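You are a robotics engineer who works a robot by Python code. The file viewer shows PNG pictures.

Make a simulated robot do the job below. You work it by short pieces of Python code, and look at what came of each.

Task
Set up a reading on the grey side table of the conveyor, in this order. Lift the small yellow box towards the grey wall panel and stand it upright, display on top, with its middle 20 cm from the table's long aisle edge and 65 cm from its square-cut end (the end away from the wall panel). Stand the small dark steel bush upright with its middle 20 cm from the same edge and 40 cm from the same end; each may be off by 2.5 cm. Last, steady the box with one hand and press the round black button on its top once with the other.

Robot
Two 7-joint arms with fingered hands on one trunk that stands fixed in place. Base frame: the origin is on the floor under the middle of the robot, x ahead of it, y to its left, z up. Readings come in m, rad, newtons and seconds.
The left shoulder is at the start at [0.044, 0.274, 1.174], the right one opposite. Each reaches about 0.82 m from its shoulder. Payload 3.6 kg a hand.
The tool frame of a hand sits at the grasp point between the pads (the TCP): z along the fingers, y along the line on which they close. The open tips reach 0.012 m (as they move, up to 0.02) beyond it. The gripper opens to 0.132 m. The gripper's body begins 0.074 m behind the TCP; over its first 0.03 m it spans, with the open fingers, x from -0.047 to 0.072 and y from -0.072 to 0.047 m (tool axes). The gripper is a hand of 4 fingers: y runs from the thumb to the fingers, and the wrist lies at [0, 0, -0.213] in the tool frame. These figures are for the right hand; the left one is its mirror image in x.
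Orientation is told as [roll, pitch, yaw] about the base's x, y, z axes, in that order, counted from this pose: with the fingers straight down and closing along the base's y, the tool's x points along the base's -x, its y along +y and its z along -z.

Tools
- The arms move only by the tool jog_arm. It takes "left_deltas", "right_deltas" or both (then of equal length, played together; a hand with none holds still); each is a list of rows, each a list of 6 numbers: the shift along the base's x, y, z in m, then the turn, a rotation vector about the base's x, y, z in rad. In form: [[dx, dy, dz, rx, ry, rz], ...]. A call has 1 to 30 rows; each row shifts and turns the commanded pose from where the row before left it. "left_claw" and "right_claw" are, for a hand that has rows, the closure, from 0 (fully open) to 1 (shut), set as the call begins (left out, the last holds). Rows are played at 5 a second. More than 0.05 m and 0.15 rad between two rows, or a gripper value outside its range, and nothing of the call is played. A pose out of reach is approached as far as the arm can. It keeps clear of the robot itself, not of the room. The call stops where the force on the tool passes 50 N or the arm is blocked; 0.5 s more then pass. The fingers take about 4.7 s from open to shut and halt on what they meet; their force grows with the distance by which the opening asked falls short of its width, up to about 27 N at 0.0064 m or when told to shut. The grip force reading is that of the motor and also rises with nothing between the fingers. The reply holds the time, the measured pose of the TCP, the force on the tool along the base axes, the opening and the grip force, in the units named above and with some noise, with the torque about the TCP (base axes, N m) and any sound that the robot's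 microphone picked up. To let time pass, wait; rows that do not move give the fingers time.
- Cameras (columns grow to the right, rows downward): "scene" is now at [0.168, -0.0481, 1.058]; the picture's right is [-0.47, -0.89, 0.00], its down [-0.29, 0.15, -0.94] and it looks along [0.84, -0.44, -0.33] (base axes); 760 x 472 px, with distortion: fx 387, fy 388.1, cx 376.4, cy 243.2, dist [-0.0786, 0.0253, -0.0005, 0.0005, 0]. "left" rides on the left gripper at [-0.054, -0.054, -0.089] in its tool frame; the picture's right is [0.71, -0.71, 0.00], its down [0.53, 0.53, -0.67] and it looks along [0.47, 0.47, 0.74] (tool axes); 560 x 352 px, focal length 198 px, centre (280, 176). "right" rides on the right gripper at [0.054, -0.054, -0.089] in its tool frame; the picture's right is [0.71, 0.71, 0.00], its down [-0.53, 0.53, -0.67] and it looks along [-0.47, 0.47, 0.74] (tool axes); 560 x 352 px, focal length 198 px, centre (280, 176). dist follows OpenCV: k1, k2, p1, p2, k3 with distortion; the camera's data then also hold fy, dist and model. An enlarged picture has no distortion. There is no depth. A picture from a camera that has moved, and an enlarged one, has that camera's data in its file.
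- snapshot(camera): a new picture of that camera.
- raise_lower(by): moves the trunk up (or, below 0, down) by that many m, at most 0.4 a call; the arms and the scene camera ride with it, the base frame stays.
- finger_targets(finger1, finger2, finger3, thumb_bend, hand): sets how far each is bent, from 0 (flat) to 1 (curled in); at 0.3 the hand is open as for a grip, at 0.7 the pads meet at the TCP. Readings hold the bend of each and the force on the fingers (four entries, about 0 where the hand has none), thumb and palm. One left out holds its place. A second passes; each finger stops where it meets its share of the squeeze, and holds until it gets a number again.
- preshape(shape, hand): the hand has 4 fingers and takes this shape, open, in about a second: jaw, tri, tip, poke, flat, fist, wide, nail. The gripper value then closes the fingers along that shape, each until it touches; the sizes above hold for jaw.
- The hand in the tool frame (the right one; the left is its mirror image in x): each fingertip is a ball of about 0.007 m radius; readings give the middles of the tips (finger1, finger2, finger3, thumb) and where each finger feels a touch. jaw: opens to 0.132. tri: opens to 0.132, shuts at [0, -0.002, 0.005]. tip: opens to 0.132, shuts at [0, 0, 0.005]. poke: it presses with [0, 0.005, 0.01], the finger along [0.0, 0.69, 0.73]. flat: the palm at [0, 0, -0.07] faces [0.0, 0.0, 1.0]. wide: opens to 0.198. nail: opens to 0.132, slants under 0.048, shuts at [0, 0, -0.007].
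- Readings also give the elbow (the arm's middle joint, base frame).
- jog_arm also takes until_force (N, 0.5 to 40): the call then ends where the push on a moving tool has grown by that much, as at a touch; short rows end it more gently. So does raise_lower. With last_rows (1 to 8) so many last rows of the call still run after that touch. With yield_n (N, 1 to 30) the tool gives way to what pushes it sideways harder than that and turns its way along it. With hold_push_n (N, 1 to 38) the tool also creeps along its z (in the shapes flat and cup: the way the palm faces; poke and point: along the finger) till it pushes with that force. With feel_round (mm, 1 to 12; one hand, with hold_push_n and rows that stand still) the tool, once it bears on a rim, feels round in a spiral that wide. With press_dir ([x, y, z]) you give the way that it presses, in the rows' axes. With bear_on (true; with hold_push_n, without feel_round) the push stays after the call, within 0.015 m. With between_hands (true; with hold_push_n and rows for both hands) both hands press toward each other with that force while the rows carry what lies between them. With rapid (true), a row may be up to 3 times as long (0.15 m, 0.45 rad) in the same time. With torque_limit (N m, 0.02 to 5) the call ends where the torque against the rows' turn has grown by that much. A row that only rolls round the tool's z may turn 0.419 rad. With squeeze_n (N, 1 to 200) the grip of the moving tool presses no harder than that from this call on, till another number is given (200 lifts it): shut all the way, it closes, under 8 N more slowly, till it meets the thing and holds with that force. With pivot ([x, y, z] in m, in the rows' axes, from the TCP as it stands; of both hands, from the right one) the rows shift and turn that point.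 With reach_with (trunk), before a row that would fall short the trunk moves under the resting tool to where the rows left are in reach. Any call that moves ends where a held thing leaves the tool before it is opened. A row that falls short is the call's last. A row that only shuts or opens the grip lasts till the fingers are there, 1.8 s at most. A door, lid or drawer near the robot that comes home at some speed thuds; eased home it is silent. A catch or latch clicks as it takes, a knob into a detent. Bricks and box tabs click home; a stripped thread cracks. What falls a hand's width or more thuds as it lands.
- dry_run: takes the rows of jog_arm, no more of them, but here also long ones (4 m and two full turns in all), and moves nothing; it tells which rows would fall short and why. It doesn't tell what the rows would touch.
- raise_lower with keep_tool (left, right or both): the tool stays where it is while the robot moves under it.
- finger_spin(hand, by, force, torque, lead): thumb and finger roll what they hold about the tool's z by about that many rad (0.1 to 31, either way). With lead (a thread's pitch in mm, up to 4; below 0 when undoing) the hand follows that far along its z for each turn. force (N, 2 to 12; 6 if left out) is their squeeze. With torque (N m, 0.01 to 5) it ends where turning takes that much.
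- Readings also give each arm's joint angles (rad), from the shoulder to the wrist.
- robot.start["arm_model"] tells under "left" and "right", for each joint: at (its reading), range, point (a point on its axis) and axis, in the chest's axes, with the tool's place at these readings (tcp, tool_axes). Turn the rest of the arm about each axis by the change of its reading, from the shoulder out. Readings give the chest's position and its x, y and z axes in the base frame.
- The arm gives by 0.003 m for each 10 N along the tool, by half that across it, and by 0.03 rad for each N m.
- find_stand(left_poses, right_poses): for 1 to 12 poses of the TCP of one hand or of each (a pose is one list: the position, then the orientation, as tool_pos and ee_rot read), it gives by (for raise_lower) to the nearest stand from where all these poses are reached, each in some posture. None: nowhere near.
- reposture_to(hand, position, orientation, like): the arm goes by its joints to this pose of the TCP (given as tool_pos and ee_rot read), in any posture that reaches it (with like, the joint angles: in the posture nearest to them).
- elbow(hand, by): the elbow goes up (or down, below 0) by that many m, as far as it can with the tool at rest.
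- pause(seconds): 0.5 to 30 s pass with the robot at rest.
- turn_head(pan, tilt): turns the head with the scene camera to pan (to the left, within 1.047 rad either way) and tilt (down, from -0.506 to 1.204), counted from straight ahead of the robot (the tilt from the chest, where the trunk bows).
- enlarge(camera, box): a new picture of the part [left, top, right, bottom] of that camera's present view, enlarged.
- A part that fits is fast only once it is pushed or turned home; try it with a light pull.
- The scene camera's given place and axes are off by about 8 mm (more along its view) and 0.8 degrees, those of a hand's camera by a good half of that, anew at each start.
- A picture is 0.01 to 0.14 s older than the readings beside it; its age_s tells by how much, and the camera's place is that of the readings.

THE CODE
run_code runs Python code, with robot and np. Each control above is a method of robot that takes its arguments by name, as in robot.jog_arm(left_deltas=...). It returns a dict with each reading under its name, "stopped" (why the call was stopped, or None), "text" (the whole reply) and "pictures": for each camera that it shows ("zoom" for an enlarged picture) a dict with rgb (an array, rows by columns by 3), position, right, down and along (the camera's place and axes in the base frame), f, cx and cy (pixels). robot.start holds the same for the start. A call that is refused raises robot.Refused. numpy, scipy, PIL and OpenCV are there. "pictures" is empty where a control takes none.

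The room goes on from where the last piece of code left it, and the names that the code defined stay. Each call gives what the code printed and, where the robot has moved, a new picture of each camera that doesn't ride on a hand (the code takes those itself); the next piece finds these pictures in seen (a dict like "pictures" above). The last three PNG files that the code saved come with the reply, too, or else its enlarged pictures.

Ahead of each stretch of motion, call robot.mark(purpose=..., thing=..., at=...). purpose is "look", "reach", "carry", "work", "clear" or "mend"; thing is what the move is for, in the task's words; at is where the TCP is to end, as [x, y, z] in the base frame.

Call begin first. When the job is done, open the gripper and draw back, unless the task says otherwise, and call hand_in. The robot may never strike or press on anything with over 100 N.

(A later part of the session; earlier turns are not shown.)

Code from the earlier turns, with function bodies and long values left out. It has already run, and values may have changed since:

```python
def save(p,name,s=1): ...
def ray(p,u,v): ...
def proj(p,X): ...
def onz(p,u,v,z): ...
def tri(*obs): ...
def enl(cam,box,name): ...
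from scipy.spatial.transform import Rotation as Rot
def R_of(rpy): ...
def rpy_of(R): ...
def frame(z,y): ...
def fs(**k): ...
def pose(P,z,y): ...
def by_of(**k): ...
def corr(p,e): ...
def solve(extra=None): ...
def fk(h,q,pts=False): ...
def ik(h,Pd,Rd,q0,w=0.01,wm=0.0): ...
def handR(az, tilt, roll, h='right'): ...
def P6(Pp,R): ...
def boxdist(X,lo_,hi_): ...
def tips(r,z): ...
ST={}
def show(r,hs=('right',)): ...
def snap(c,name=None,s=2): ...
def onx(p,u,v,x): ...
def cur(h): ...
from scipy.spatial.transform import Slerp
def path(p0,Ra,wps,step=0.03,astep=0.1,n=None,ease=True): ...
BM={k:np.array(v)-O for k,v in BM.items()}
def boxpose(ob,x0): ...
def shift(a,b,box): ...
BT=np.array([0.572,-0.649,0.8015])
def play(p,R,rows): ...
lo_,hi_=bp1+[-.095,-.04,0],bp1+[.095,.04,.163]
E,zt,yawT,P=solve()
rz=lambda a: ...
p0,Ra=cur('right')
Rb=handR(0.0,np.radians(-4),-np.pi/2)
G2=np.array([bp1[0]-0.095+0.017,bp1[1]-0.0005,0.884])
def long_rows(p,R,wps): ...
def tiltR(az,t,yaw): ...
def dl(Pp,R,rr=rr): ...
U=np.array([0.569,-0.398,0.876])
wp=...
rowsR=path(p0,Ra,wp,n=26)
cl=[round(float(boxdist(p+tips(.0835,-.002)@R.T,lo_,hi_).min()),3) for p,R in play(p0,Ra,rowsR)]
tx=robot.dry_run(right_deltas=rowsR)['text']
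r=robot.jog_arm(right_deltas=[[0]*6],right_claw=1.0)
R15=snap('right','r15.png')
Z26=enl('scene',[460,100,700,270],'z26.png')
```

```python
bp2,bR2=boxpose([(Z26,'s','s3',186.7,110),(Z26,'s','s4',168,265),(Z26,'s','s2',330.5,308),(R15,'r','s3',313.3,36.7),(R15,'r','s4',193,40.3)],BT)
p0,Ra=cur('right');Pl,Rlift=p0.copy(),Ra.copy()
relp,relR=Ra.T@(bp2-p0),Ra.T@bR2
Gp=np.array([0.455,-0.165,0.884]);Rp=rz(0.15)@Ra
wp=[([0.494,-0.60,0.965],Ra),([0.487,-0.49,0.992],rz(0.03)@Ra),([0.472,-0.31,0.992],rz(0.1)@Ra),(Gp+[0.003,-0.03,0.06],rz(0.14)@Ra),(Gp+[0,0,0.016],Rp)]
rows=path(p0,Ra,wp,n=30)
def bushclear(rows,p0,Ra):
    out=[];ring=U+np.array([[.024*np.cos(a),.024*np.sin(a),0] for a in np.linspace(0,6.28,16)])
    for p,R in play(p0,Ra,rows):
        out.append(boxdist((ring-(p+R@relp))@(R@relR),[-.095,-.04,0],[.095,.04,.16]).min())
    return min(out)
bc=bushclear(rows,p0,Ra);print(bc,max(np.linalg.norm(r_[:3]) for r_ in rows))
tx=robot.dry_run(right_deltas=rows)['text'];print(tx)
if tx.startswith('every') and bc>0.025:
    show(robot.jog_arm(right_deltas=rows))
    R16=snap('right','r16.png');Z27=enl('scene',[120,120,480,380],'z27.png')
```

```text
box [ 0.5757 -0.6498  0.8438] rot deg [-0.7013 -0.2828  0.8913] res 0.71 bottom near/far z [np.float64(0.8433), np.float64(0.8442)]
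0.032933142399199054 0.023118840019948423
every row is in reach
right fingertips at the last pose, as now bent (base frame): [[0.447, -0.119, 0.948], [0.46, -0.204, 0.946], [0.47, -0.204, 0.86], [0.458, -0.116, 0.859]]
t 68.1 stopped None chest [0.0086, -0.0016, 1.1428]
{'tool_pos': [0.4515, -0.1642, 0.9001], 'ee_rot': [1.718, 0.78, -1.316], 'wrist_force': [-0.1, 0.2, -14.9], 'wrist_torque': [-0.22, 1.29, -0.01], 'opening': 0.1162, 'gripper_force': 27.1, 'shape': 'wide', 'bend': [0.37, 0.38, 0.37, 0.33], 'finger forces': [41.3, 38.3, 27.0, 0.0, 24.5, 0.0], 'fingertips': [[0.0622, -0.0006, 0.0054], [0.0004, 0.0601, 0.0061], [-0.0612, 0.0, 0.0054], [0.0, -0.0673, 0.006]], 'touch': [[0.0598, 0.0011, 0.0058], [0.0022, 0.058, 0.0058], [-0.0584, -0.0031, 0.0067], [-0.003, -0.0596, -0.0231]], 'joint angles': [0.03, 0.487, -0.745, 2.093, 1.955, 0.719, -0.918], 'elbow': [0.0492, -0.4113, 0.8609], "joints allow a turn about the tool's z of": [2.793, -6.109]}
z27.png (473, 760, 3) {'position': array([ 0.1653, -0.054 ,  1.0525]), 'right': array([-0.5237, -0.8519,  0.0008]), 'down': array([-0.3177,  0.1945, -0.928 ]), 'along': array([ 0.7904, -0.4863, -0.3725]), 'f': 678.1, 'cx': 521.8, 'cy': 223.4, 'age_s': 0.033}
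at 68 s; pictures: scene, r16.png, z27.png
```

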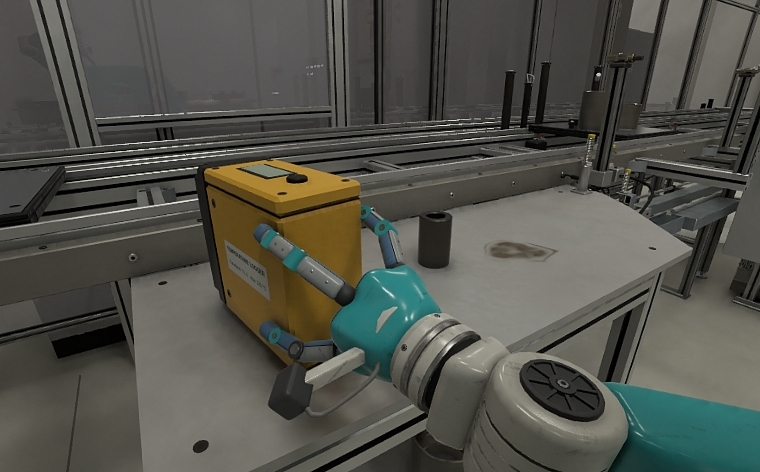

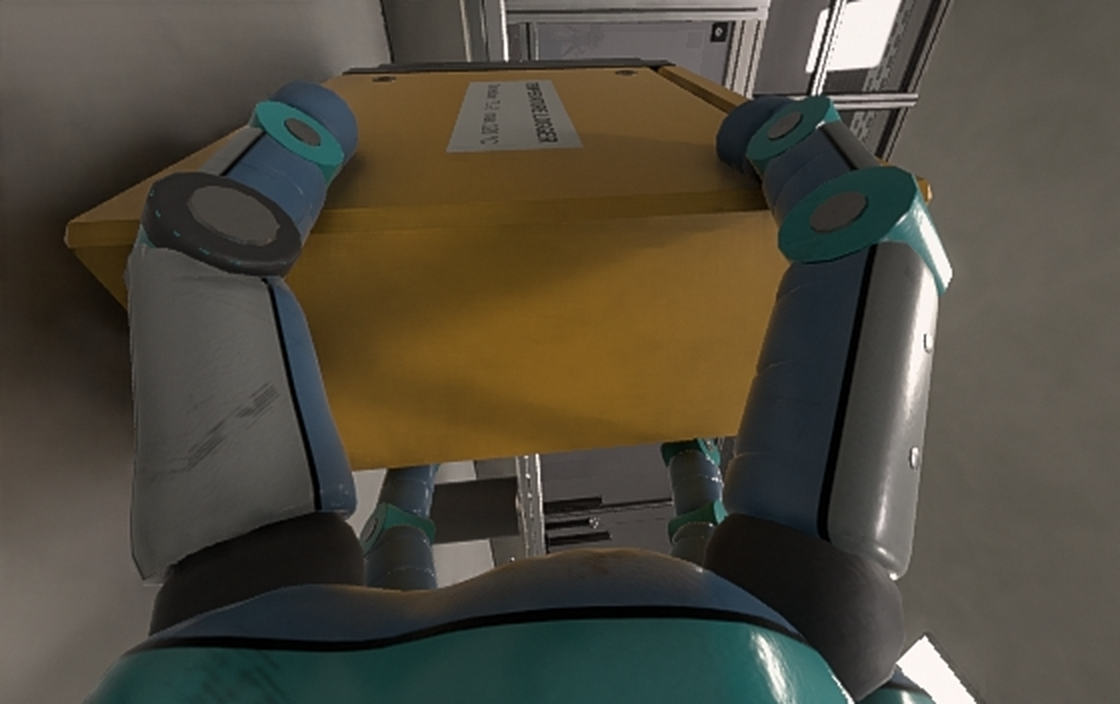

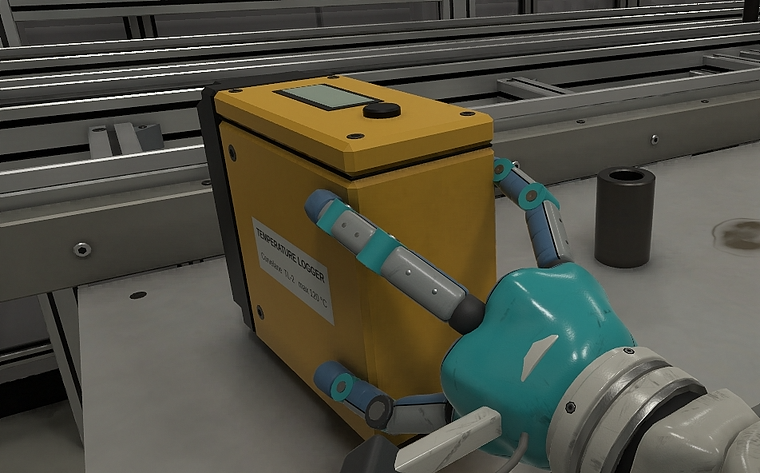

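```python
bp3,bR3=boxpose([(Z27,'s','s3',232.7,153.5),(Z27,'s','s4',260.5,312),(Z27,'s','nl',355.5,136.3),(Z27,'s','nr',468,113.5),(Z27,'s','fl',235.5,90.5),(Z27,'s','fr',333.5,76.5),(R16,'r','s3',313,36.3),(R16,'r','s4',191.7,39.3)],[0.53,-0.15,0.82])
p0,Ra=cur('right')
yw=np.arctan2(bR3[1,0],bR3[0,0]);dR=rz(yw)@Rot.from_euler('y',0.7,degrees=True).as_matrix()@bR3.T;print(np.degrees(Rot.from_matrix(dR).as_rotvec()))
h=(p0+dR@(bp3-p0))[2]-0.801;print(h)
rv=Rot.from_matrix(dR).as_rotvec()
if np.linalg.norm(rv)<0.08:
    rows=[np.r_[0,0,-(h-0.004)/4,rv/4].tolist()]*4+[[0,0,-0.0015,0,0,0]]*9
    show(robot.jog_arm(right_deltas=rows,until_force=15))
    R17=snap('right','r17.png');Z28=enl('scene',[170,150,400,330],'z28.png')
```

```text
box [ 0.5299 -0.15    0.8166] rot deg [-0.4888 -0.0266 10.2025] res 1.35 bottom near/far z [np.float64(0.8167), np.float64(0.8166)]
[ 0.3599  0.7588 -0.0031]
0.014707489765281911
t 71.3 stopped stopped in row 13 (right hand): the force on the tool changed by as much as was asked; the commanded pose now lies on the row's line, as far along as the tool got chest [0.0072, -0.0002, 1.1433]
{'tool_pos': [0.4524, -0.1618, 0.8839], 'ee_rot': [1.716, 0.782, -1.311], 'wrist_force': [0.0, 2.5, -2.9], 'wrist_torque': [-0.34, 1.24, -0.05], 'opening': 0.1162, 'gripper_force': 27.2, 'shape': 'wide', 'bend': [0.36, 0.38, 0.37, 0.33], 'finger forces': [40.2, 35.7, 28.2, 0.0, 26.1, 0.0], 'fingertips': [[0.0622, -0.0006, 0.0054], [0.0004, 0.0601, 0.0061], [-0.0599, 0.0007, 0.0058], [-0.0001, -0.0676, 0.0066]], 'touch': [[0.0602, 0.0017, 0.0056], [0.0019, 0.0588, 0.0062], [-0.0577, -0.0022, 0.0066], [-0.0025, -0.0597, -0.0241]], 'joint angles': [0.019, 0.471, -0.749, 2.035, 1.88, 0.695, -0.84], 'elbow': [0.0481, -0.4059, 0.8566], "joints allow a turn about the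 tool's z of": [5.236, -2.967]}
{'stopped in row 13 (right hand)': "the force on the tool changed by as much as was asked; the commanded pose now lies on the row's line, as far along as the tool got"}
z28.png (473, 760, 3) {'position': array([ 0.1644, -0.0535,  1.0527]), 'right': array([-0.5237, -0.8519,  0.0007]), 'down': array([-0.3167,  0.194 , -0.9285]), 'along': array([ 0.7908, -0.4865, -0.3714]), 'f': 993.3, 'cx': 621.4, 'cy': 244.5, 'age_s': 0.023}
at 71 s; pictures: scene, r17.png, z28.png
```

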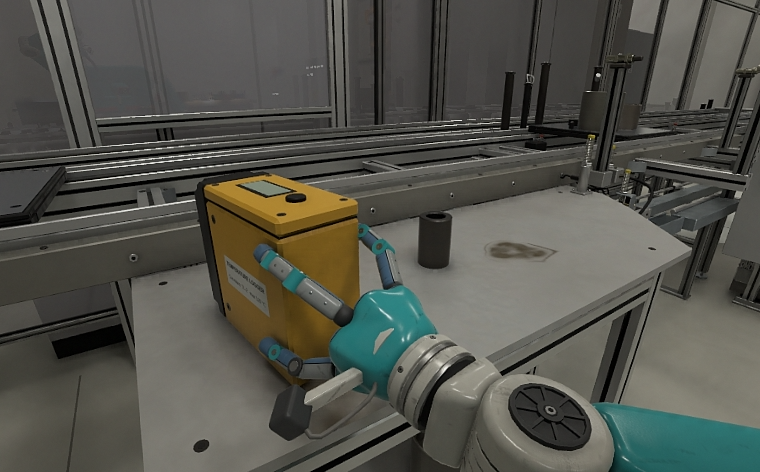

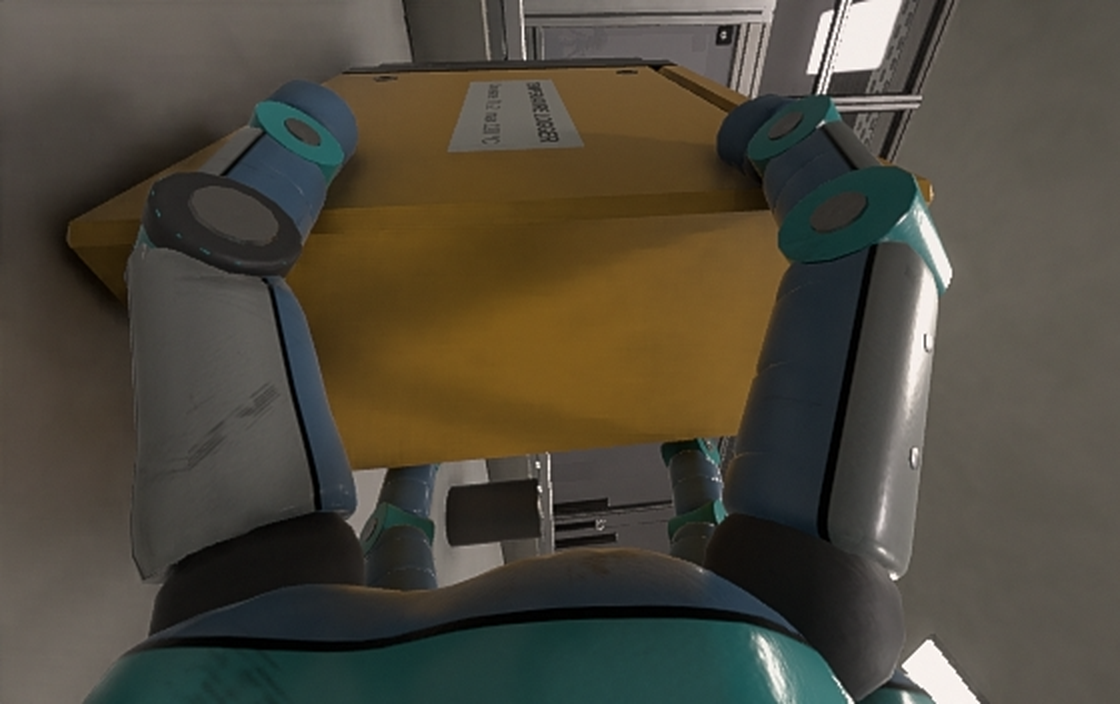

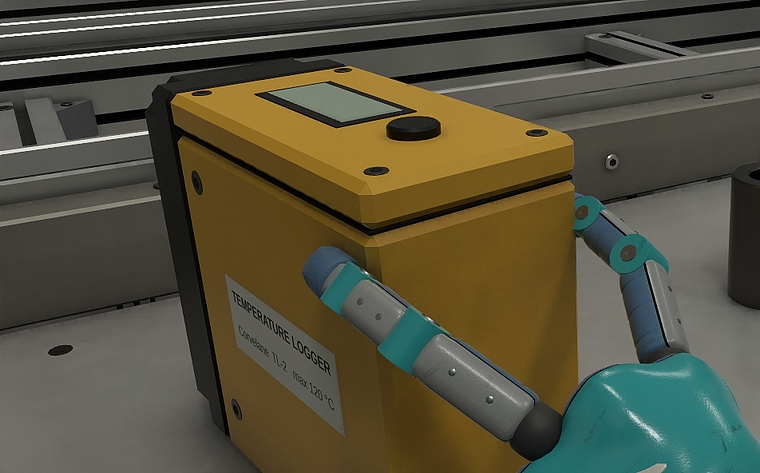

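```python
bp4,bR4=boxpose([(Z28,'s','s3',196.7,183),(Z28,'s','s4',237,410),(Z28,'s','nl',376,171),(Z28,'s','nr',537,132.5),(Z28,'s','fl',202.5,93),(Z28,'s','fr',343,69.5),(Z28,'s','btn',413.5,123.5),(R17,'r','s3',313.3,36),(R17,'r','s4',192.5,39.2)],[0.53,-0.15,0.80])
BTN=bp4+bR4@BM['btn'];print(BTN)
robot.mark(purpose='reach',thing='round black button',at=(BTN+[0,0,0.012]).tolist())
show(robot.preshape(shape='poke',hand='left'),('left',))
L1=snap('left','l1.png');Zpre=enl('scene',[225,170,325,215],'zpre.png')
```

```text
box [ 0.5298 -0.1465  0.801 ] rot deg [-0.3113 -0.0751 10.4125] res 1.13 bottom near/far z [np.float64(0.8009), np.float64(0.801)]
[ 0.4731 -0.156   0.9629]
t 73.0 stopped None chest [0.0073, -0.0003, 1.1434]
{'tool_pos': [0.391, 0.1504, 1.1796], 'ee_rot': [-0.001, 0.002, 0.0], 'wrist_force': [0.4, -0.3, 0.0], 'wrist_torque': [0.05, 0.04, 0.01], 'opening': 0.0002, 'gripper_force': 0.0, 'shape': 'poke', 'bend': [0.77, 0.76, 0.76, 0.92], 'finger forces': [0.0, 0.0, 0.0, 0.0, 0.0, 0.0], 'fingertips': [[-0.0172, 0.0003, -0.0244], [0.0, 0.019, -0.0242], [0.018, -0.0001, -0.0244], [0.0001, 0.0029, 0.0042]], 'joint angles': [1.986, 0.988, -1.244, 1.756, -1.026, 1.765, -0.3], 'elbow': [0.2835, 0.4098, 1.3245]}
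zpre.png (473, 760, 3) {'position': array([ 0.1645, -0.0536,  1.0527]), 'right': array([-0.5237, -0.8519,  0.0007]), 'down': array([-0.3169,  0.194 , -0.9284]), 'along': array([ 0.7908, -0.4865, -0.3715]), 'f': 2880.2, 'cx': 1143.2, 'cy': 616.5, 'age_s': 0.03}
at 73 s; pictures: scene, l1.png, zpre.png
```

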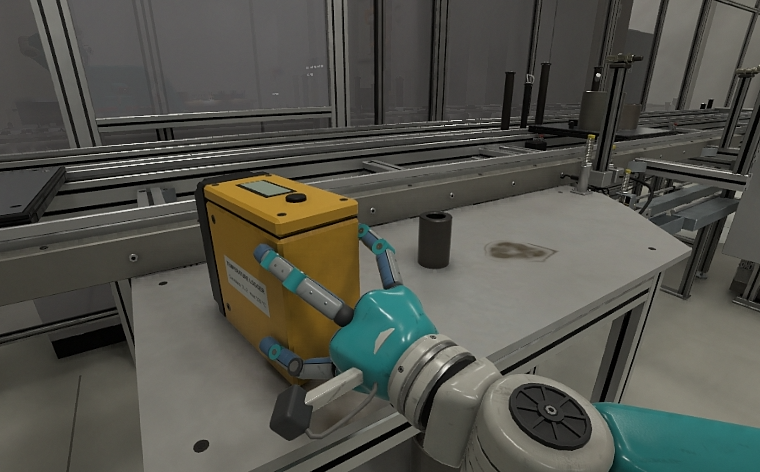

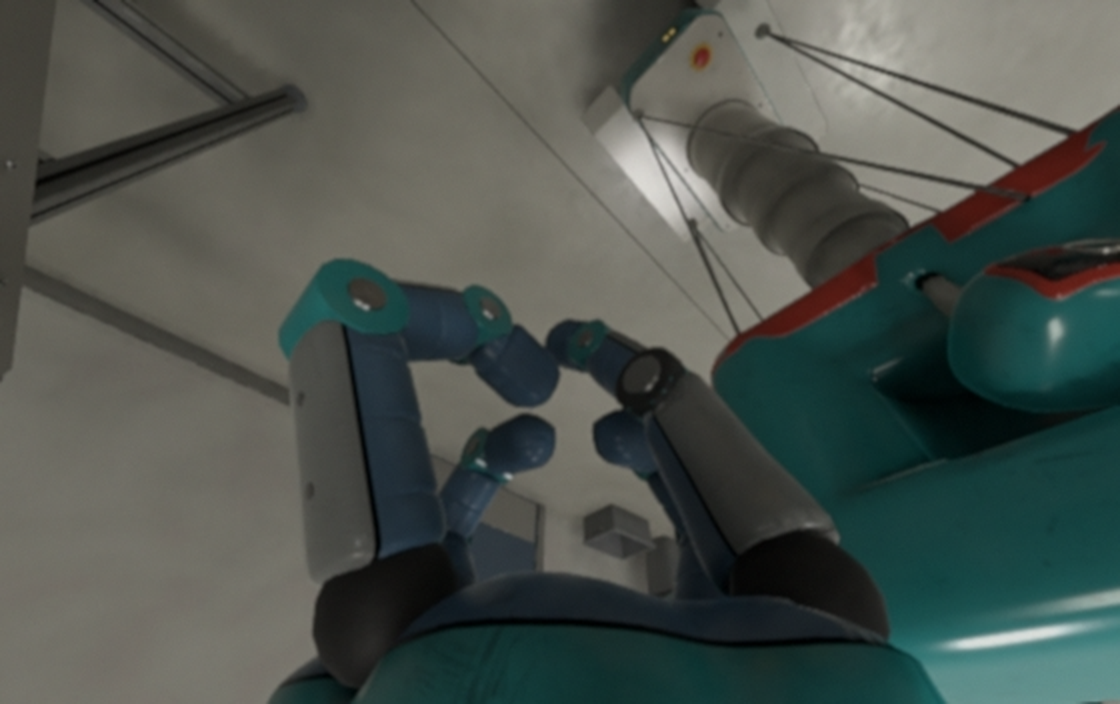

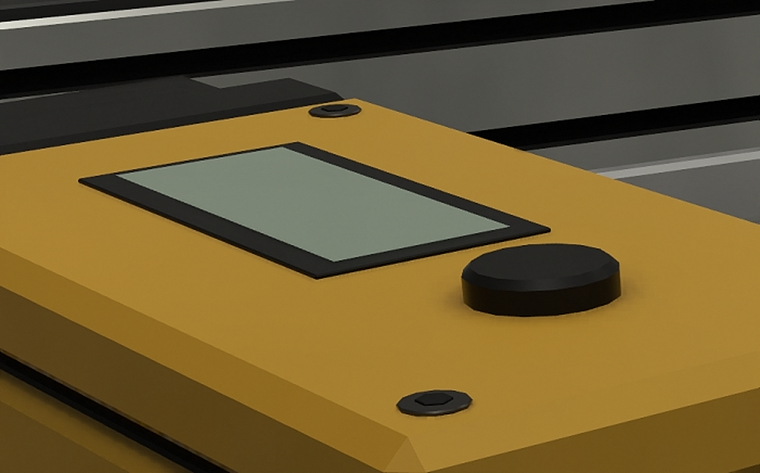

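```python
pl,Rl=cur('left')
az=np.arctan2(BTN[1]-0.274,BTN[0]-0.044);Rk=tiltR(az,np.radians(24),0)
tipT=np.array([0,0.003,0.0043])
K=BTN+[0,0,0.007]-Rk@tipT
rows=path(pl,Rl,[(K+[-0.012,0.05,0.085],tiltR(az,np.radians(21),0)),(K+[0,0,0.016],Rk)],step=0.028)
rr=[[0,0,0,-0.0008,0.0045,0]]*4+[[0]*6]*(len(rows)-4)
tx=robot.dry_run(left_deltas=rows+[[0,0,-0.026,0,0,0]],right_deltas=rr+[[0]*6])['text'];print(len(rows),tx)
if tx.startswith('every'):
    show(robot.jog_arm(left_deltas=rows,right_deltas=rr),('left','right'))
    L2=snap('left','l2.png');Z29=enl('scene',[225,140,365,225],'z29.png')
```

```text
17 every row is in reach
left fingertips at the last pose, as now bent (base frame): [[0.48, -0.151, 0.992], [0.465, -0.133, 0.982], [0.447, -0.152, 0.982], [0.472, -0.157, 0.961]]
right fingertips at the last pose, as now bent (base frame): [[0.449, -0.119, 0.928], [0.462, -0.205, 0.926], [0.468, -0.203, 0.841], [0.455, -0.115, 0.838]]
t 77.0 stopped None chest [0.0073, -0.0006, 1.1434]
{'tool_pos': [0.4713, -0.158, 0.991], 'ee_rot': [-0.307, -0.289, 0.048], 'wrist_force': [0.0, -0.3, 0.0], 'wrist_torque': [-0.02, 0.0, -0.01], 'opening': 0.0002, 'gripper_force': 0.1, 'shape': 'poke', 'bend': [0.77, 0.77, 0.77, 0.91], 'finger forces': [0.0, 0.0, 0.0, 0.0, 0.0, 0.0], 'fingertips': [[-0.0189, 0.0007, -0.0274], [-0.0006, 0.0187, -0.0271], [0.0197, 0.0006, -0.0267], [-0.0004, -0.0005, 0.0046]], 'joint angles': [1.85, 0.168, -1.461, 1.258, -1.59, 1.093, -0.054], 'elbow': [0.341, 0.1837, 1.2233], "joints allow a turn about the tool's z of": [2.793, -2.967]}
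{'tool_pos': [0.4518, -0.1612, 0.8831], 'ee_rot': [1.707, 0.783, -1.32], 'wrist_force': [-0.6, -1.2, -3.1], 'wrist_torque': [-0.4, 0.64, 0.23], 'opening': 0.1166, 'gripper_force': 26.5, 'shape': 'wide', 'bend': [0.36, 0.38, 0.37, 0.33], 'finger forces': [38.0, 34.7, 28.7, 0.0, 25.4, 0.0], 'fingertips': [[0.0622, -0.0006, 0.0054], [0.0004, 0.0601, 0.0061], [-0.0599, 0.0007, 0.0058], [-0.0005, -0.0671, 0.0071]], 'touch': [[0.0597, 0.0021, 0.0061], [0.0016, 0.0581, 0.0064], [-0.0572, -0.003, 0.0051], [-0.0034, -0.0595, -0.0229]], 'joint angles': [0.021, 0.473, -0.75, 2.04, 1.897, 0.7, -0.853], 'elbow': [0.0462, -0.4082, 0.8566], "joints allow a turn about the tool's z of": [5.236, -3.142]}
z29.png (473, 760, 3) {'position': array([ 0.1645, -0.0538,  1.0527]), 'right': array([-0.5237, -0.8519,  0.0005]), 'down': array([-0.3168,  0.1942, -0.9284]), 'along': array([ 0.7908, -0.4864, -0.3716]), 'f': 2061.3, 'cx': 820.4, 'cy': 563.4, 'age_s': 0.03}
at 77 s; pictures: scene, l2.png, z29.png
```

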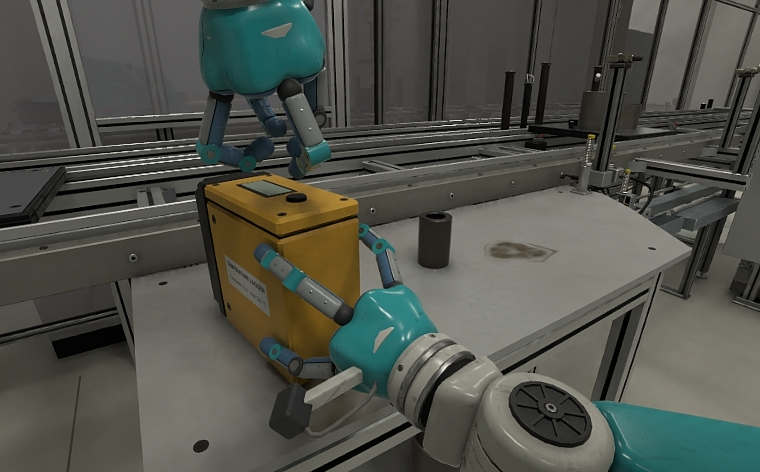

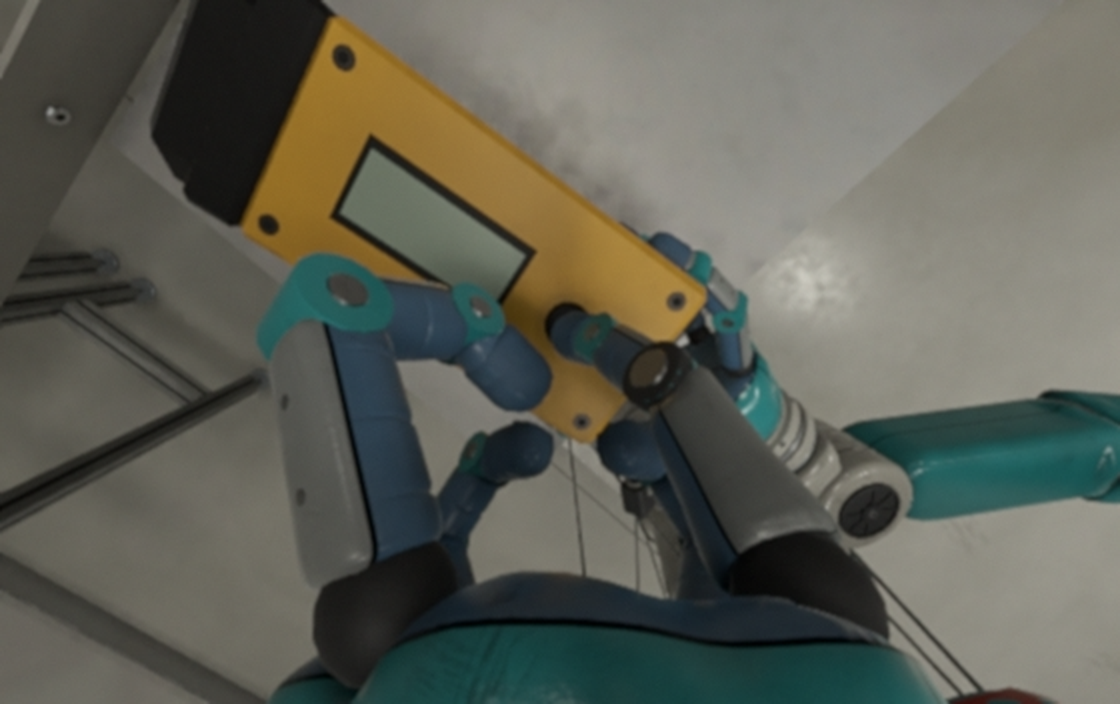

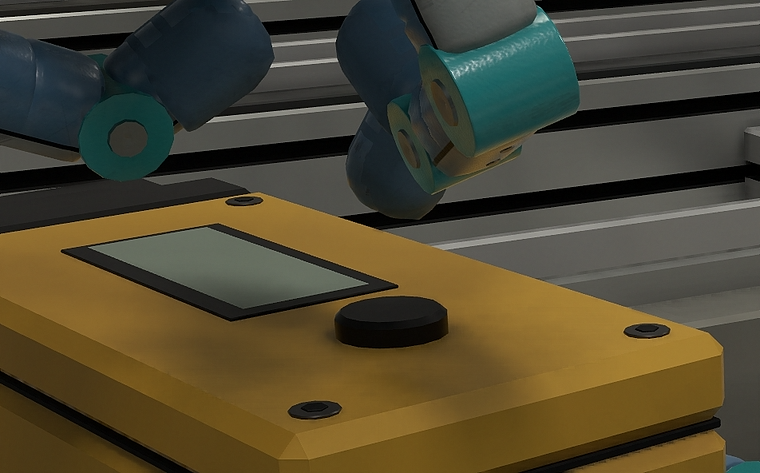

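```python
bp5,bR5=boxpose([(Z29,'s','nl',314.5,409.5),(Z29,'s','nr',647,330),(Z29,'s','fr',244,201),(Z29,'s','btn',391,309),(L2,'l','nr',338,150.3),(L2,'l','nl',291,211),(L2,'l','fr',171.7,28.7),(L2,'l','fl',134,112.3)],[0.53,-0.15,0.80])
B5=bp5+bR5@BM['btn'];pl,Rl=cur('left');tip=pl+Rl@ST['left_fingertips'][3]
cs,cl_=corr(Z29,E['s']),corr(L2,E['l'])
print('btn',B5,BTN,'tip',tip,proj(cs,tip),2*proj(cl_,tip),2*proj(cl_,B5))
print('tip seen',tri((cs,392,171),(cl_,285.5,164.5)))
print('f2 joint',tri((cs,127,130),(cl_,243,230)))
print(tri((cs,314.5,409.5),(cl_,291,211)),tri((cs,647,330),(cl_,338,150.3)))
```

```text
box [ 0.5244 -0.1513  0.8004] rot deg [-1.361   1.0146 10.009 ] res 3.84 bottom near/far z [np.float64(0.8022), np.float64(0.7988)]
btn [ 0.4705 -0.1571  0.9634] [ 0.4731 -0.156   0.9629] tip [ 0.473  -0.1598  0.9871] [397.7221 160.0379] [561.4561 337.7252] [560.8077 329.8444]
tip seen (array([ 0.4732, -0.1613,  0.985 ]), [0.0023, 0.0023])
f2 joint (array([ 0.4637, -0.1171,  0.9974]), [0.0003, 0.0003])
(array([ 0.4371, -0.1334,  0.9602]), [0.0021, 0.0021]) (array([ 0.449 , -0.1924,  0.9607]), [0.0021, 0.0021])
at 77 s; pictures: none, as the robot has not moved
```

```python
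robot.mark(purpose='work',thing='round black button',at=(pl+[-0.0006,0.0036,-0.02]).tolist())
r=robot.jog_arm(left_deltas=[[-0.0002,0.0012,-0.004,0,0,0]]*3+[[0,0,-0.0012,0,0,0]]*14,until_force=10);show(r,('left','right'))
Z30=enl('scene',[225,140,365,225],'z30.png');L3=snap('left','l3.png')
```

```text
t 80.3 stopped stopped in row 14 (left hand): the force on the tool changed by as much as was asked; the commanded pose now lies on the row's line, as far along as the tool got chest [0.007, -0.0006, 1.1433]
{'tool_pos': [0.4702, -0.1541, 0.9742], 'ee_rot': [-0.315, -0.291, 0.048], 'wrist_force': [-0.9, 0.2, 2.8], 'wrist_torque': [-0.04, 0.01, -0.01], 'opening': 0.0002, 'gripper_force': 0.0, 'shape': 'poke', 'bend': [0.77, 0.77, 0.77, 0.89], 'finger forces': [0.0, 0.0, 0.0, 0.1, 3.4, 0.1], 'fingertips': [[-0.0189, 0.0007, -0.0274], [-0.0006, 0.0187, -0.0271], [0.0197, 0.0006, -0.0267], [0.0002, 0.0007, 0.0063]], 'touch': [None, None, None, [0.0038, 0.0012, 0.0131]], 'joint angles': [1.824, 0.176, -1.484, 1.292, -1.625, 1.061, -0.023], 'elbow': [0.3445, 0.1872, 1.2169], "joints allow a turn about the tool's z of": [2.967, -2.967]}
{'tool_pos': [0.452, -0.1611, 0.8833], 'ee_rot': [1.717, 0.782, -1.313], 'wrist_force': [-0.3, 0.3, -5.6], 'wrist_torque': [-0.29, 0.96, 0.0], 'opening': 0.1155, 'gripper_force': 27.3, 'shape': 'wide', 'bend': [0.36, 0.38, 0.37, 0.34], 'finger forces': [38.9, 36.5, 27.7, 0.0, 24.8, 0.1], 'fingertips': [[0.0622, -0.0006, 0.0054], [0.0004, 0.0601, 0.0061], [-0.0611, 0.0005, 0.0061], [0.0007, -0.065, 0.0054]], 'touch': [[0.0599, 0.0024, 0.0055], [0.0017, 0.0575, 0.0064], [-0.058, -0.0028, 0.0056], [-0.0034, -0.0602, -0.0226]], 'joint angles': [0.021, 0.468, -0.749, 2.033, 1.878, 0.696, -0.84], 'elbow': [0.0438, -0.4058, 0.8565]}
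{'heard': 'click', 'stopped in row 14 (left hand)': "the force on the tool changed by as much as was asked; the commanded pose now lies on the row's line, as far along as the tool got"}
z30.png (473, 760, 3) {'position': array([ 0.1642, -0.0538,  1.0526]), 'right': array([-0.5237, -0.8519,  0.0004]), 'down': array([-0.3166,  0.1942, -0.9285]), 'along': array([ 0.7909, -0.4864, -0.3714]), 'f': 2061.3, 'cx': 820.4, 'cy': 563.4, 'age_s': 0.047}
at 80 s; pictures: scene, z30.png, l3.png
```

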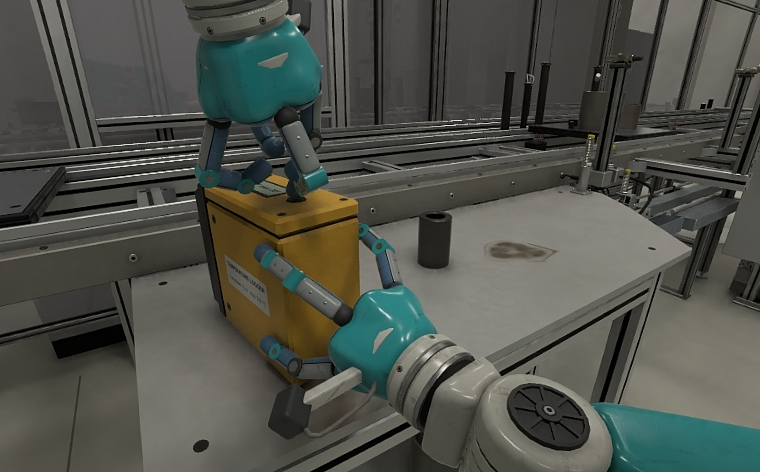

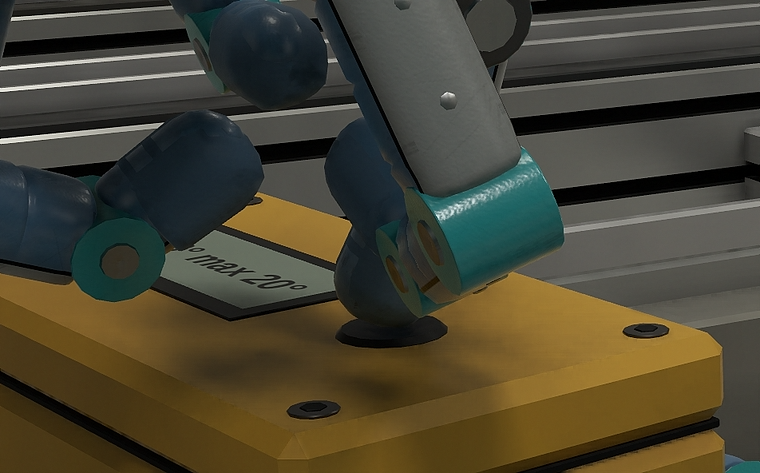

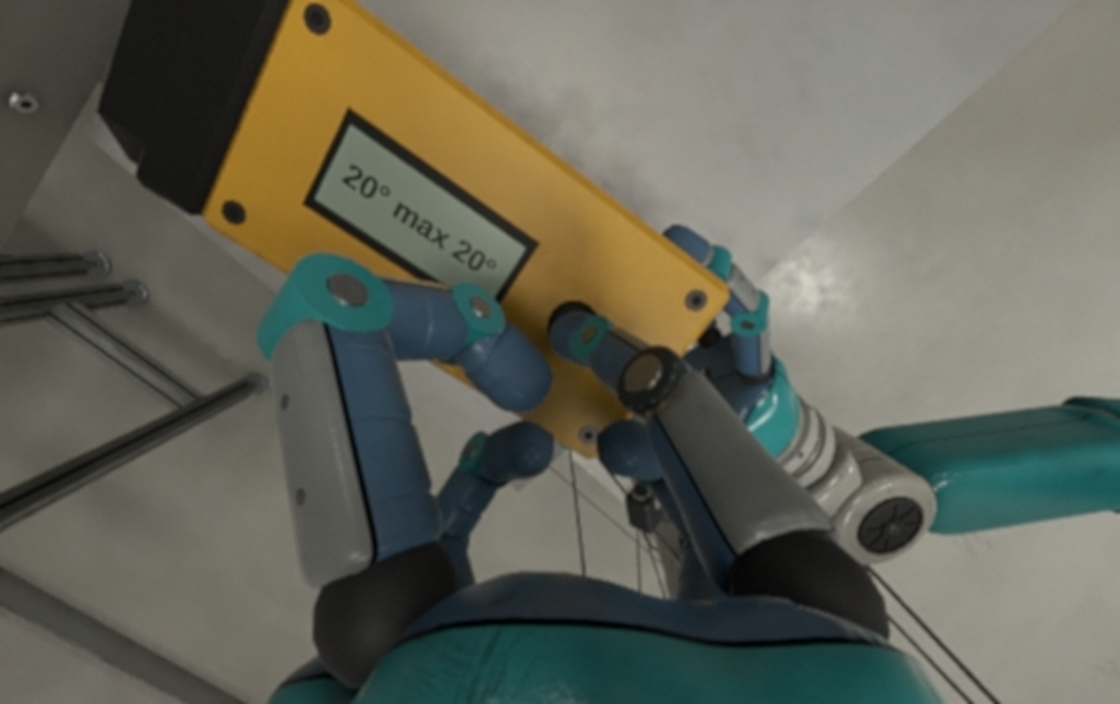

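```python
pl,Rl=cur('left');LE=np.array([0.42,0.03,1.13])
robot.mark(purpose='clear',thing='round black button',at=LE.tolist())
rows=path(pl,Rl,[(pl+[0,0,0.03],Rl),(LE,tiltR(az,np.radians(14),0))],step=0.03)
show(robot.jog_arm(left_deltas=rows),('left','right'))
Z31=enl('scene',[225,140,365,225],'z31.png')
robot.mark(purpose='carry',thing='small yellow box',at=[0.494,-0.65,0.883])
show(robot.jog_arm(right_deltas=[[0,0,d,0.18*a,-a,0] for d,a in ((0.002,.008),(0.004,.008),(0.007,.004),(0.009,0),(0.008,0),(0.005,0))]))
R18=snap('right','r18.png');Z32=enl('scene',[150,110,420,330],'z32.png')
```

```text
t 83.0 stopped None chest [0.0073, -0.0007, 1.1434]
{'tool_pos': [0.4197, 0.0298, 1.127], 'ee_rot': [-0.168, -0.172, 0.017], 'wrist_force': [0.3, 1.2, 0.4], 'wrist_torque': [-0.01, 0.0, -0.03], 'opening': 0.0002, 'gripper_force': 0.0, 'shape': 'poke', 'bend': [0.77, 0.77, 0.77, 0.91], 'finger forces': [0.1, 0.1, 0.0, 0.1, 0.0, 0.0], 'fingertips': [[-0.0189, 0.0007, -0.0274], [-0.0006, 0.0187, -0.0271], [0.0197, 0.0006, -0.0267], [0.0002, -0.0001, 0.0054]], 'joint angles': [1.937, 0.744, -1.262, 1.751, -1.278, 1.457, -0.117], 'elbow': [0.3191, 0.3452, 1.3008], "joints allow a turn about the tool's z of": [2.793, -4.014]}
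{'tool_pos': [0.452, -0.1611, 0.8833], 'ee_rot': [1.717, 0.782, -1.311], 'wrist_force': [-1.9, 0.3, -5.2], 'wrist_torque': [-0.28, 1.07, 0.04], 'opening': 0.1162, 'gripper_force': 27.5, 'shape': 'wide', 'bend': [0.36, 0.38, 0.37, 0.34], 'finger forces': [39.2, 36.5, 27.6, 0.0, 26.0, 0.0], 'fingertips': [[0.0622, -0.0006, 0.0054], [0.0004, 0.0601, 0.0061], [-0.0611, 0.0005, 0.0061], [0.0, -0.0658, 0.0065]], 'touch': [[0.0602, 0.0021, 0.0061], [0.0017, 0.0584, 0.0061], [-0.0577, -0.0029, 0.006], [-0.0028, -0.06, -0.0236]], 'joint angles': [0.019, 0.469, -0.749, 2.033, 1.878, 0.695, -0.84], 'elbow': [0.0438, -0.4058, 0.8565]}
z31.png (473, 760, 3) {'position': array([ 0.1645, -0.054 ,  1.0527]), 'right': array([-0.5238, -0.8519,  0.0004]), 'down': array([-0.3168,  0.1944, -0.9283]), 'along': array([ 0.7908, -0.4863, -0.3717]), 'f': 2061.3, 'cx': 820.4, 'cy': 563.4, 'age_s': 0.025}
t 85.5 stopped None chest [0.0082, 0.0003, 1.1442]
{'tool_pos': [0.4531, -0.1605, 0.9179], 'ee_rot': [1.734, 0.782, -1.3], 'wrist_force': [0.3, -0.1, -14.9], 'wrist_torque': [-0.27, 1.27, 0.02], 'opening': 0.1157, 'gripper_force': 26.5, 'shape': 'wide', 'bend': [0.36, 0.38, 0.37, 0.34], 'finger forces': [42.1, 40.8, 25.0, 0.0, 23.2, 0.0], 'fingertips': [[0.0622, -0.0006, 0.0054], [0.0004, 0.0601, 0.0061], [-0.0611, 0.0005, 0.0061], [0.0001, -0.0656, 0.0059]], 'touch': [[0.0597, 0.002, 0.0062], [0.0018, 0.0577, 0.0062], [-0.0589, -0.0036, 0.0063], [-0.0032, -0.0601, -0.0225]], 'joint angles': [0.045, 0.483, -0.74, 2.135, 2.007, 0.735, -0.979], 'elbow': [0.0546, -0.4152, 0.8583], "joints allow a turn about the tool's z of": [5.236, -2.967]}
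z32.png (473, 760, 3) {'position': array([ 0.1653, -0.054 ,  1.0525]), 'right': array([-0.5237, -0.8519,  0.0008]), 'down': array([-0.3176,  0.1945, -0.9281]), 'along': array([ 0.7904, -0.4863, -0.3724]), 'f': 807.7, 'cx': 578.4, 'cy': 286.2, 'age_s': 0.015}
at 85 s; pictures: scene, z31.png, r18.png, z32.png
```

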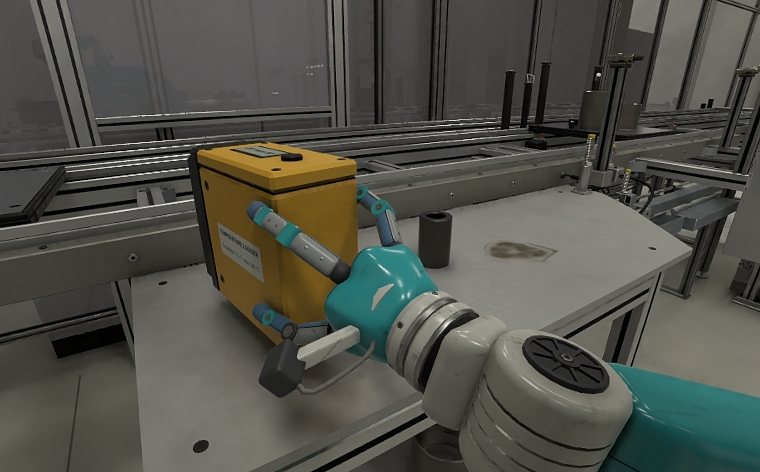

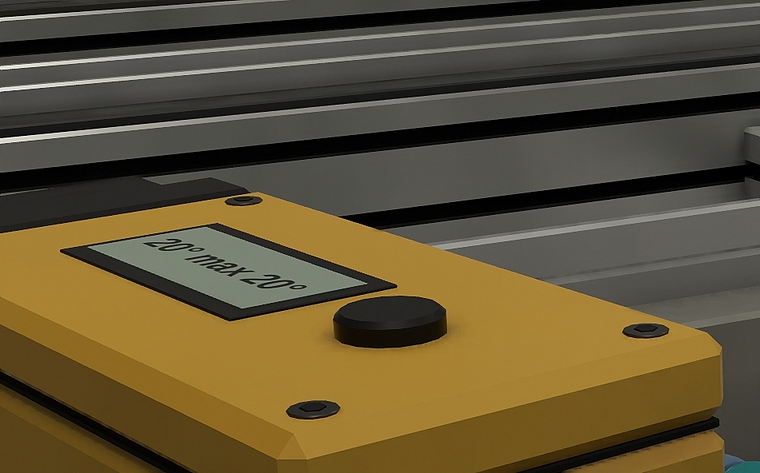

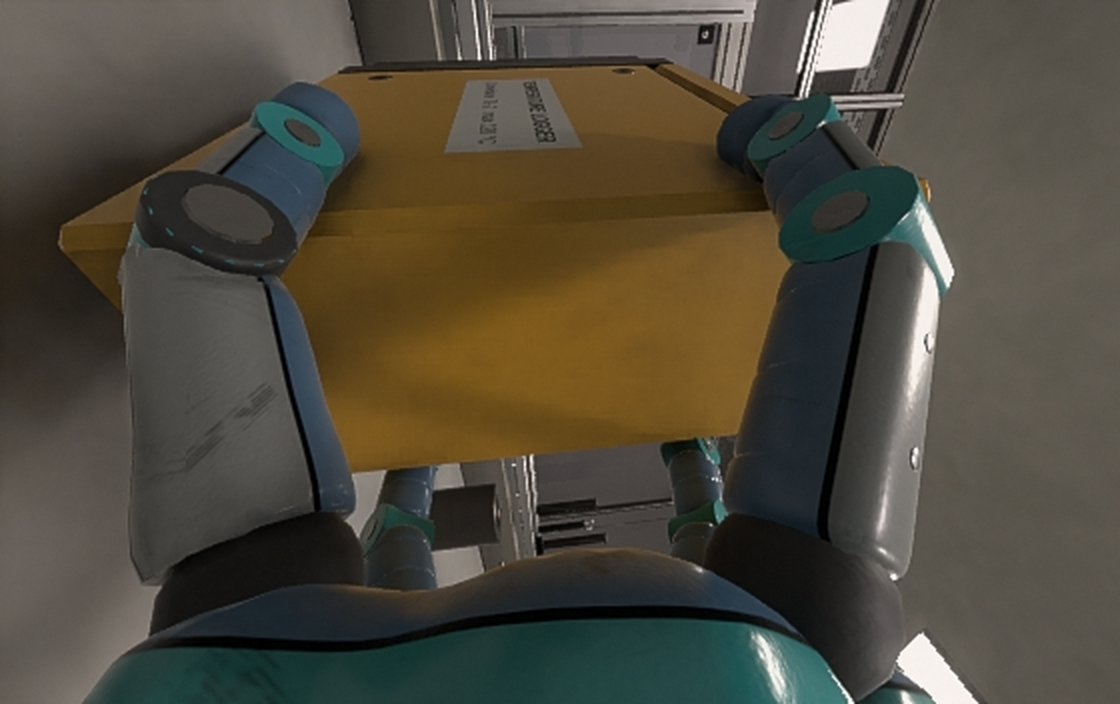

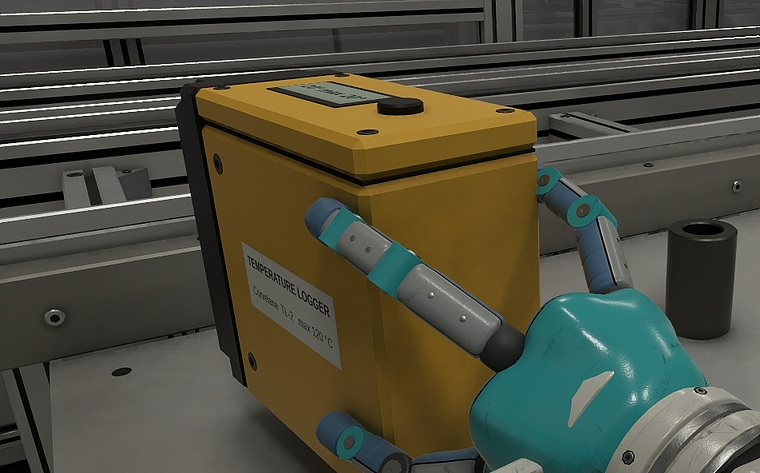

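```python
bp6,bR6=boxpose([(Z32,'s','s3',218,164),(Z32,'s','s4',252.5,361),(Z32,'s','nl',367.5,131.5),(Z32,'s','nr',505.5,110.5),(Z32,'s','fl',222,87),(Z32,'s','fr',342,74),(R18,'r','s3',311.5,35.5),(R18,'r','s4',190,38.7)],[0.53,-0.15,0.83])
p0,Ra=cur('right');relp,relR=Ra.T@(bp6-p0),Ra.T@bR6
Rt_=Rot.from_euler('y',0.6,degrees=True).as_matrix()@relR.T
Pt=np.array([0.572,-0.649,0.801])-Rt_@relp;print(Pt)
sl=Slerp([0,1],Rot.from_matrix([Ra,Rt_]));S=lambda s:sl(s).as_matrix()
wp=[([0.459,-0.205,0.965],S(0.08)),([0.472,-0.31,0.995],S(0.3)),([0.487,-0.49,0.995],S(0.7)),(Pt+[0,0.03,0.065],S(0.95)),(Pt+[0,0,0.017],Rt_)]
rows=path(p0,Ra,wp,n=30)
bc=bushclear(rows,p0,Ra);print(bc,max(np.linalg.norm(r_[:3]) for r_ in rows))
tx=robot.dry_run(right_deltas=rows)['text'];print(tx)
print(robot.dry_run(right_deltas=long_rows(p0,Ra,wp+[(Pt-[0,0,.004],Rt_),(Pt+[-.07,0,.01],Rt_)]))['text'])
if tx.startswith('every') and bc>0.025:
    show(robot.jog_arm(right_deltas=rows))
    R19=snap('right','r19.png');Z33=enl('scene',[400,110,700,290],'z33.png')
```

```text
box [ 0.5286 -0.1445  0.8362] rot deg [-0.0738 -0.4553 10.5613] res 0.62 bottom near/far z [np.float64(0.8355), np.float64(0.8368)]
[ 0.4964 -0.6511  0.8841]
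0.03631971830961372 0.02371428199858185
every row is in reach
right fingertips at the last pose, as now bent (base frame): [[0.499, -0.609, 0.946], [0.497, -0.695, 0.944], [0.505, -0.695, 0.859], [0.509, -0.606, 0.856]]
every row is in reach
right fingertips at the last pose, as now bent (base frame): [[0.429, -0.609, 0.939], [0.427, -0.695, 0.937], [0.435, -0.696, 0.852], [0.439, -0.606, 0.849]]
t 93.5 stopped None chest [0.0079, -0.0013, 1.1443]
{'tool_pos': [0.496, -0.6517, 0.8983], 'ee_rot': [1.701, 0.787, -1.513], 'wrist_force': [0.2, 0.6, -14.7], 'wrist_torque': [0.01, 1.28, 0.0], 'opening': 0.1157, 'gripper_force': 27.4, 'shape': 'wide', 'bend': [0.37, 0.38, 0.37, 0.34], 'finger forces': [42.3, 41.6, 25.4, 0.1, 24.2, 0.1], 'fingertips': [[0.0622, -0.0006, 0.0054], [0.0004, 0.0601, 0.0061], [-0.0611, 0.0005, 0.0061], [0.0001, -0.0656, 0.0059]], 'touch': [[0.0602, 0.0025, 0.0055], [0.0016, 0.0582, 0.006], [-0.0579, -0.0031, 0.0063], [-0.0027, -0.0605, -0.0232]], 'joint angles': [-0.093, 1.014, -0.028, 1.283, 0.511, 0.447, 1.323], 'elbow': [0.0262, -0.5455, 0.9756], "joints allow a turn about the tool's z of": [2.094, -5.411]}
z33.png (473, 760, 3) {'position': array([ 0.1654, -0.055 ,  1.0525]), 'right': array([-0.5237, -0.8519,  0.    ]), 'down': array([-0.3177,  0.1954, -0.9278]), 'along': array([ 0.7904, -0.4859, -0.373 ]), 'f': 929.2, 'cx': -56.8, 'cy': 344.8, 'age_s': 0.032}
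at 94 s; pictures: scene, r19.png, z33.png
```

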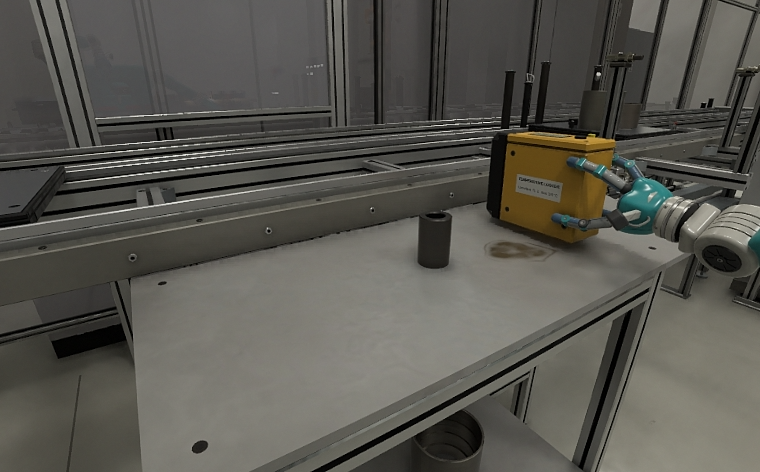

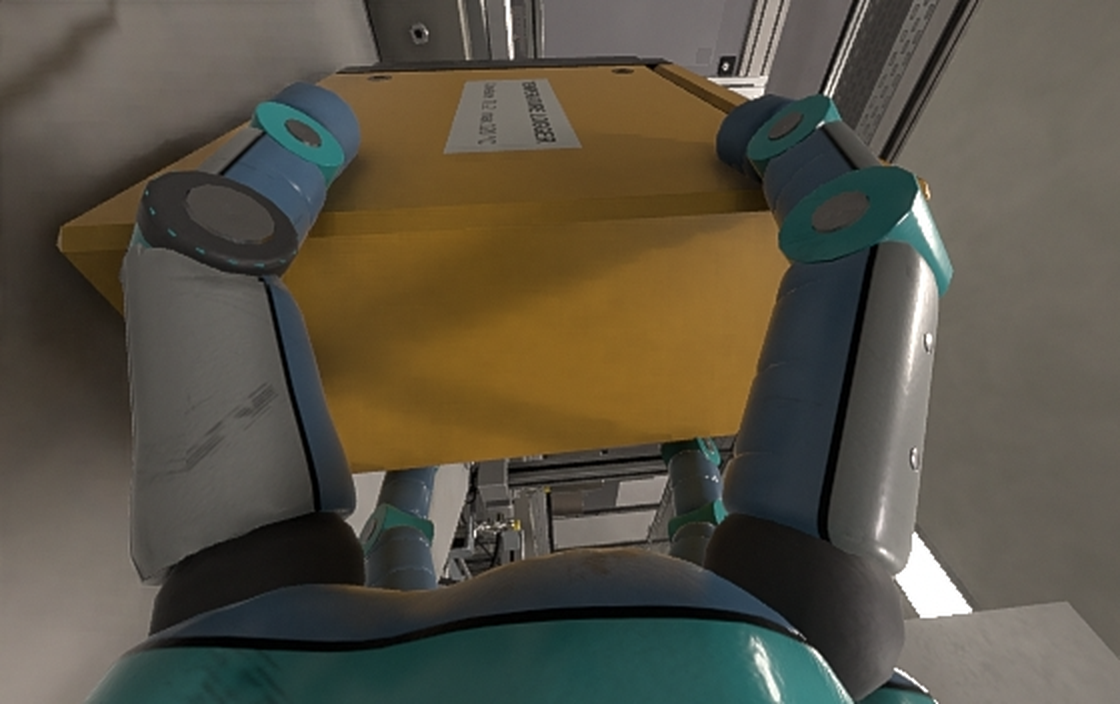

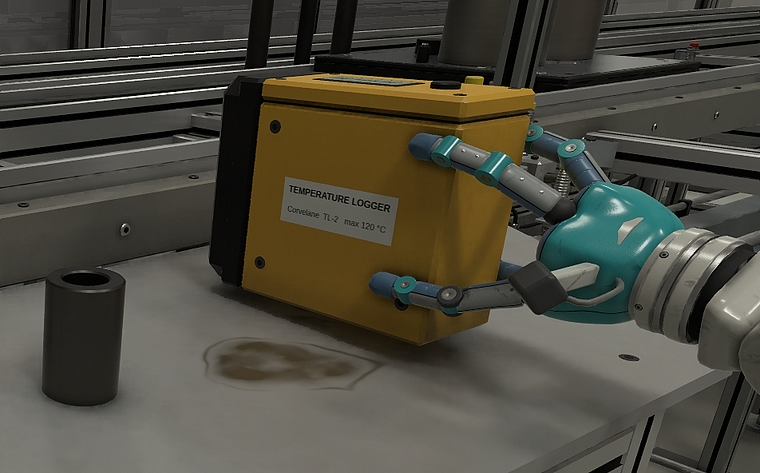

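```python
r=robot.jog_arm(right_deltas=[[0,0,-0.0035,0,0.002,0]]*3+[[0,0,-0.0015,0,0,0]]*9,until_force=13);show(r)
if r['stopped'] and r['right_tool_pos'][2]<0.888:
    robot.mark(purpose='clear',thing='small yellow box',at=[0.385,-0.63,0.94])
    show(robot.jog_arm(right_deltas=[[0]*6],right_claw=0.22))
    R20=snap('right','r20.png')
    p0,Ra=cur('right')
    rows=path(p0,Ra,[(p0+[-0.05,0,0.006],Ra),([0.385,-0.63,0.94],handR(0,0.1,-np.pi/2))],step=0.022)
    tx=robot.dry_run(right_deltas=rows)['text'];print(tx)
    if tx.startswith('every') and ST['right_opening']>0.145:
        show(robot.jog_arm(right_deltas=rows))
R21=snap('right','r21.png');Z34=enl('scene',[400,120,640,280],'z34.png')
```

```text
t 96.4 stopped None chest [0.008, 0.0002, 1.1446]
{'tool_pos': [0.4965, -0.6522, 0.8837], 'ee_rot': [1.725, 0.781, -1.501], 'wrist_force': [-1.0, -1.1, -2.7], 'wrist_torque': [-0.04, 0.87, -0.08], 'opening': 0.1154, 'gripper_force': 27.1, 'shape': 'wide', 'bend': [0.36, 0.38, 0.37, 0.34], 'finger forces': [39.0, 38.6, 27.8, 0.0, 26.3, 0.0], 'fingertips': [[0.0622, -0.0006, 0.0054], [0.0004, 0.0601, 0.0061], [-0.0611, 0.0005, 0.0061], [-0.0001, -0.0657, 0.0068]], 'touch': [[0.0596, 0.0027, 0.007], [0.0014, 0.0582, 0.0062], [-0.0579, -0.0029, 0.0061], [-0.0029, -0.0588, -0.024]], 'joint angles': [-0.058, 0.981, -0.059, 1.213, 0.494, 0.503, 1.316], 'elbow': [0.0367, -0.543, 0.9677], "joints allow a turn about the tool's z of": [1.92, -5.236]}
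z34.png (473, 760, 3) {'position': array([ 0.1643, -0.054 ,  1.0529]), 'right': array([-0.5237, -0.8519,  0.0002]), 'down': array([-0.3167,  0.1944, -0.9284]), 'along': array([ 0.7908, -0.4863, -0.3716]), 'f': 1105.0, 'cx': -44.6, 'cy': 363.9, 'age_s': 0.044}
at 96 s; pictures: scene, r21.png, z34.png
```

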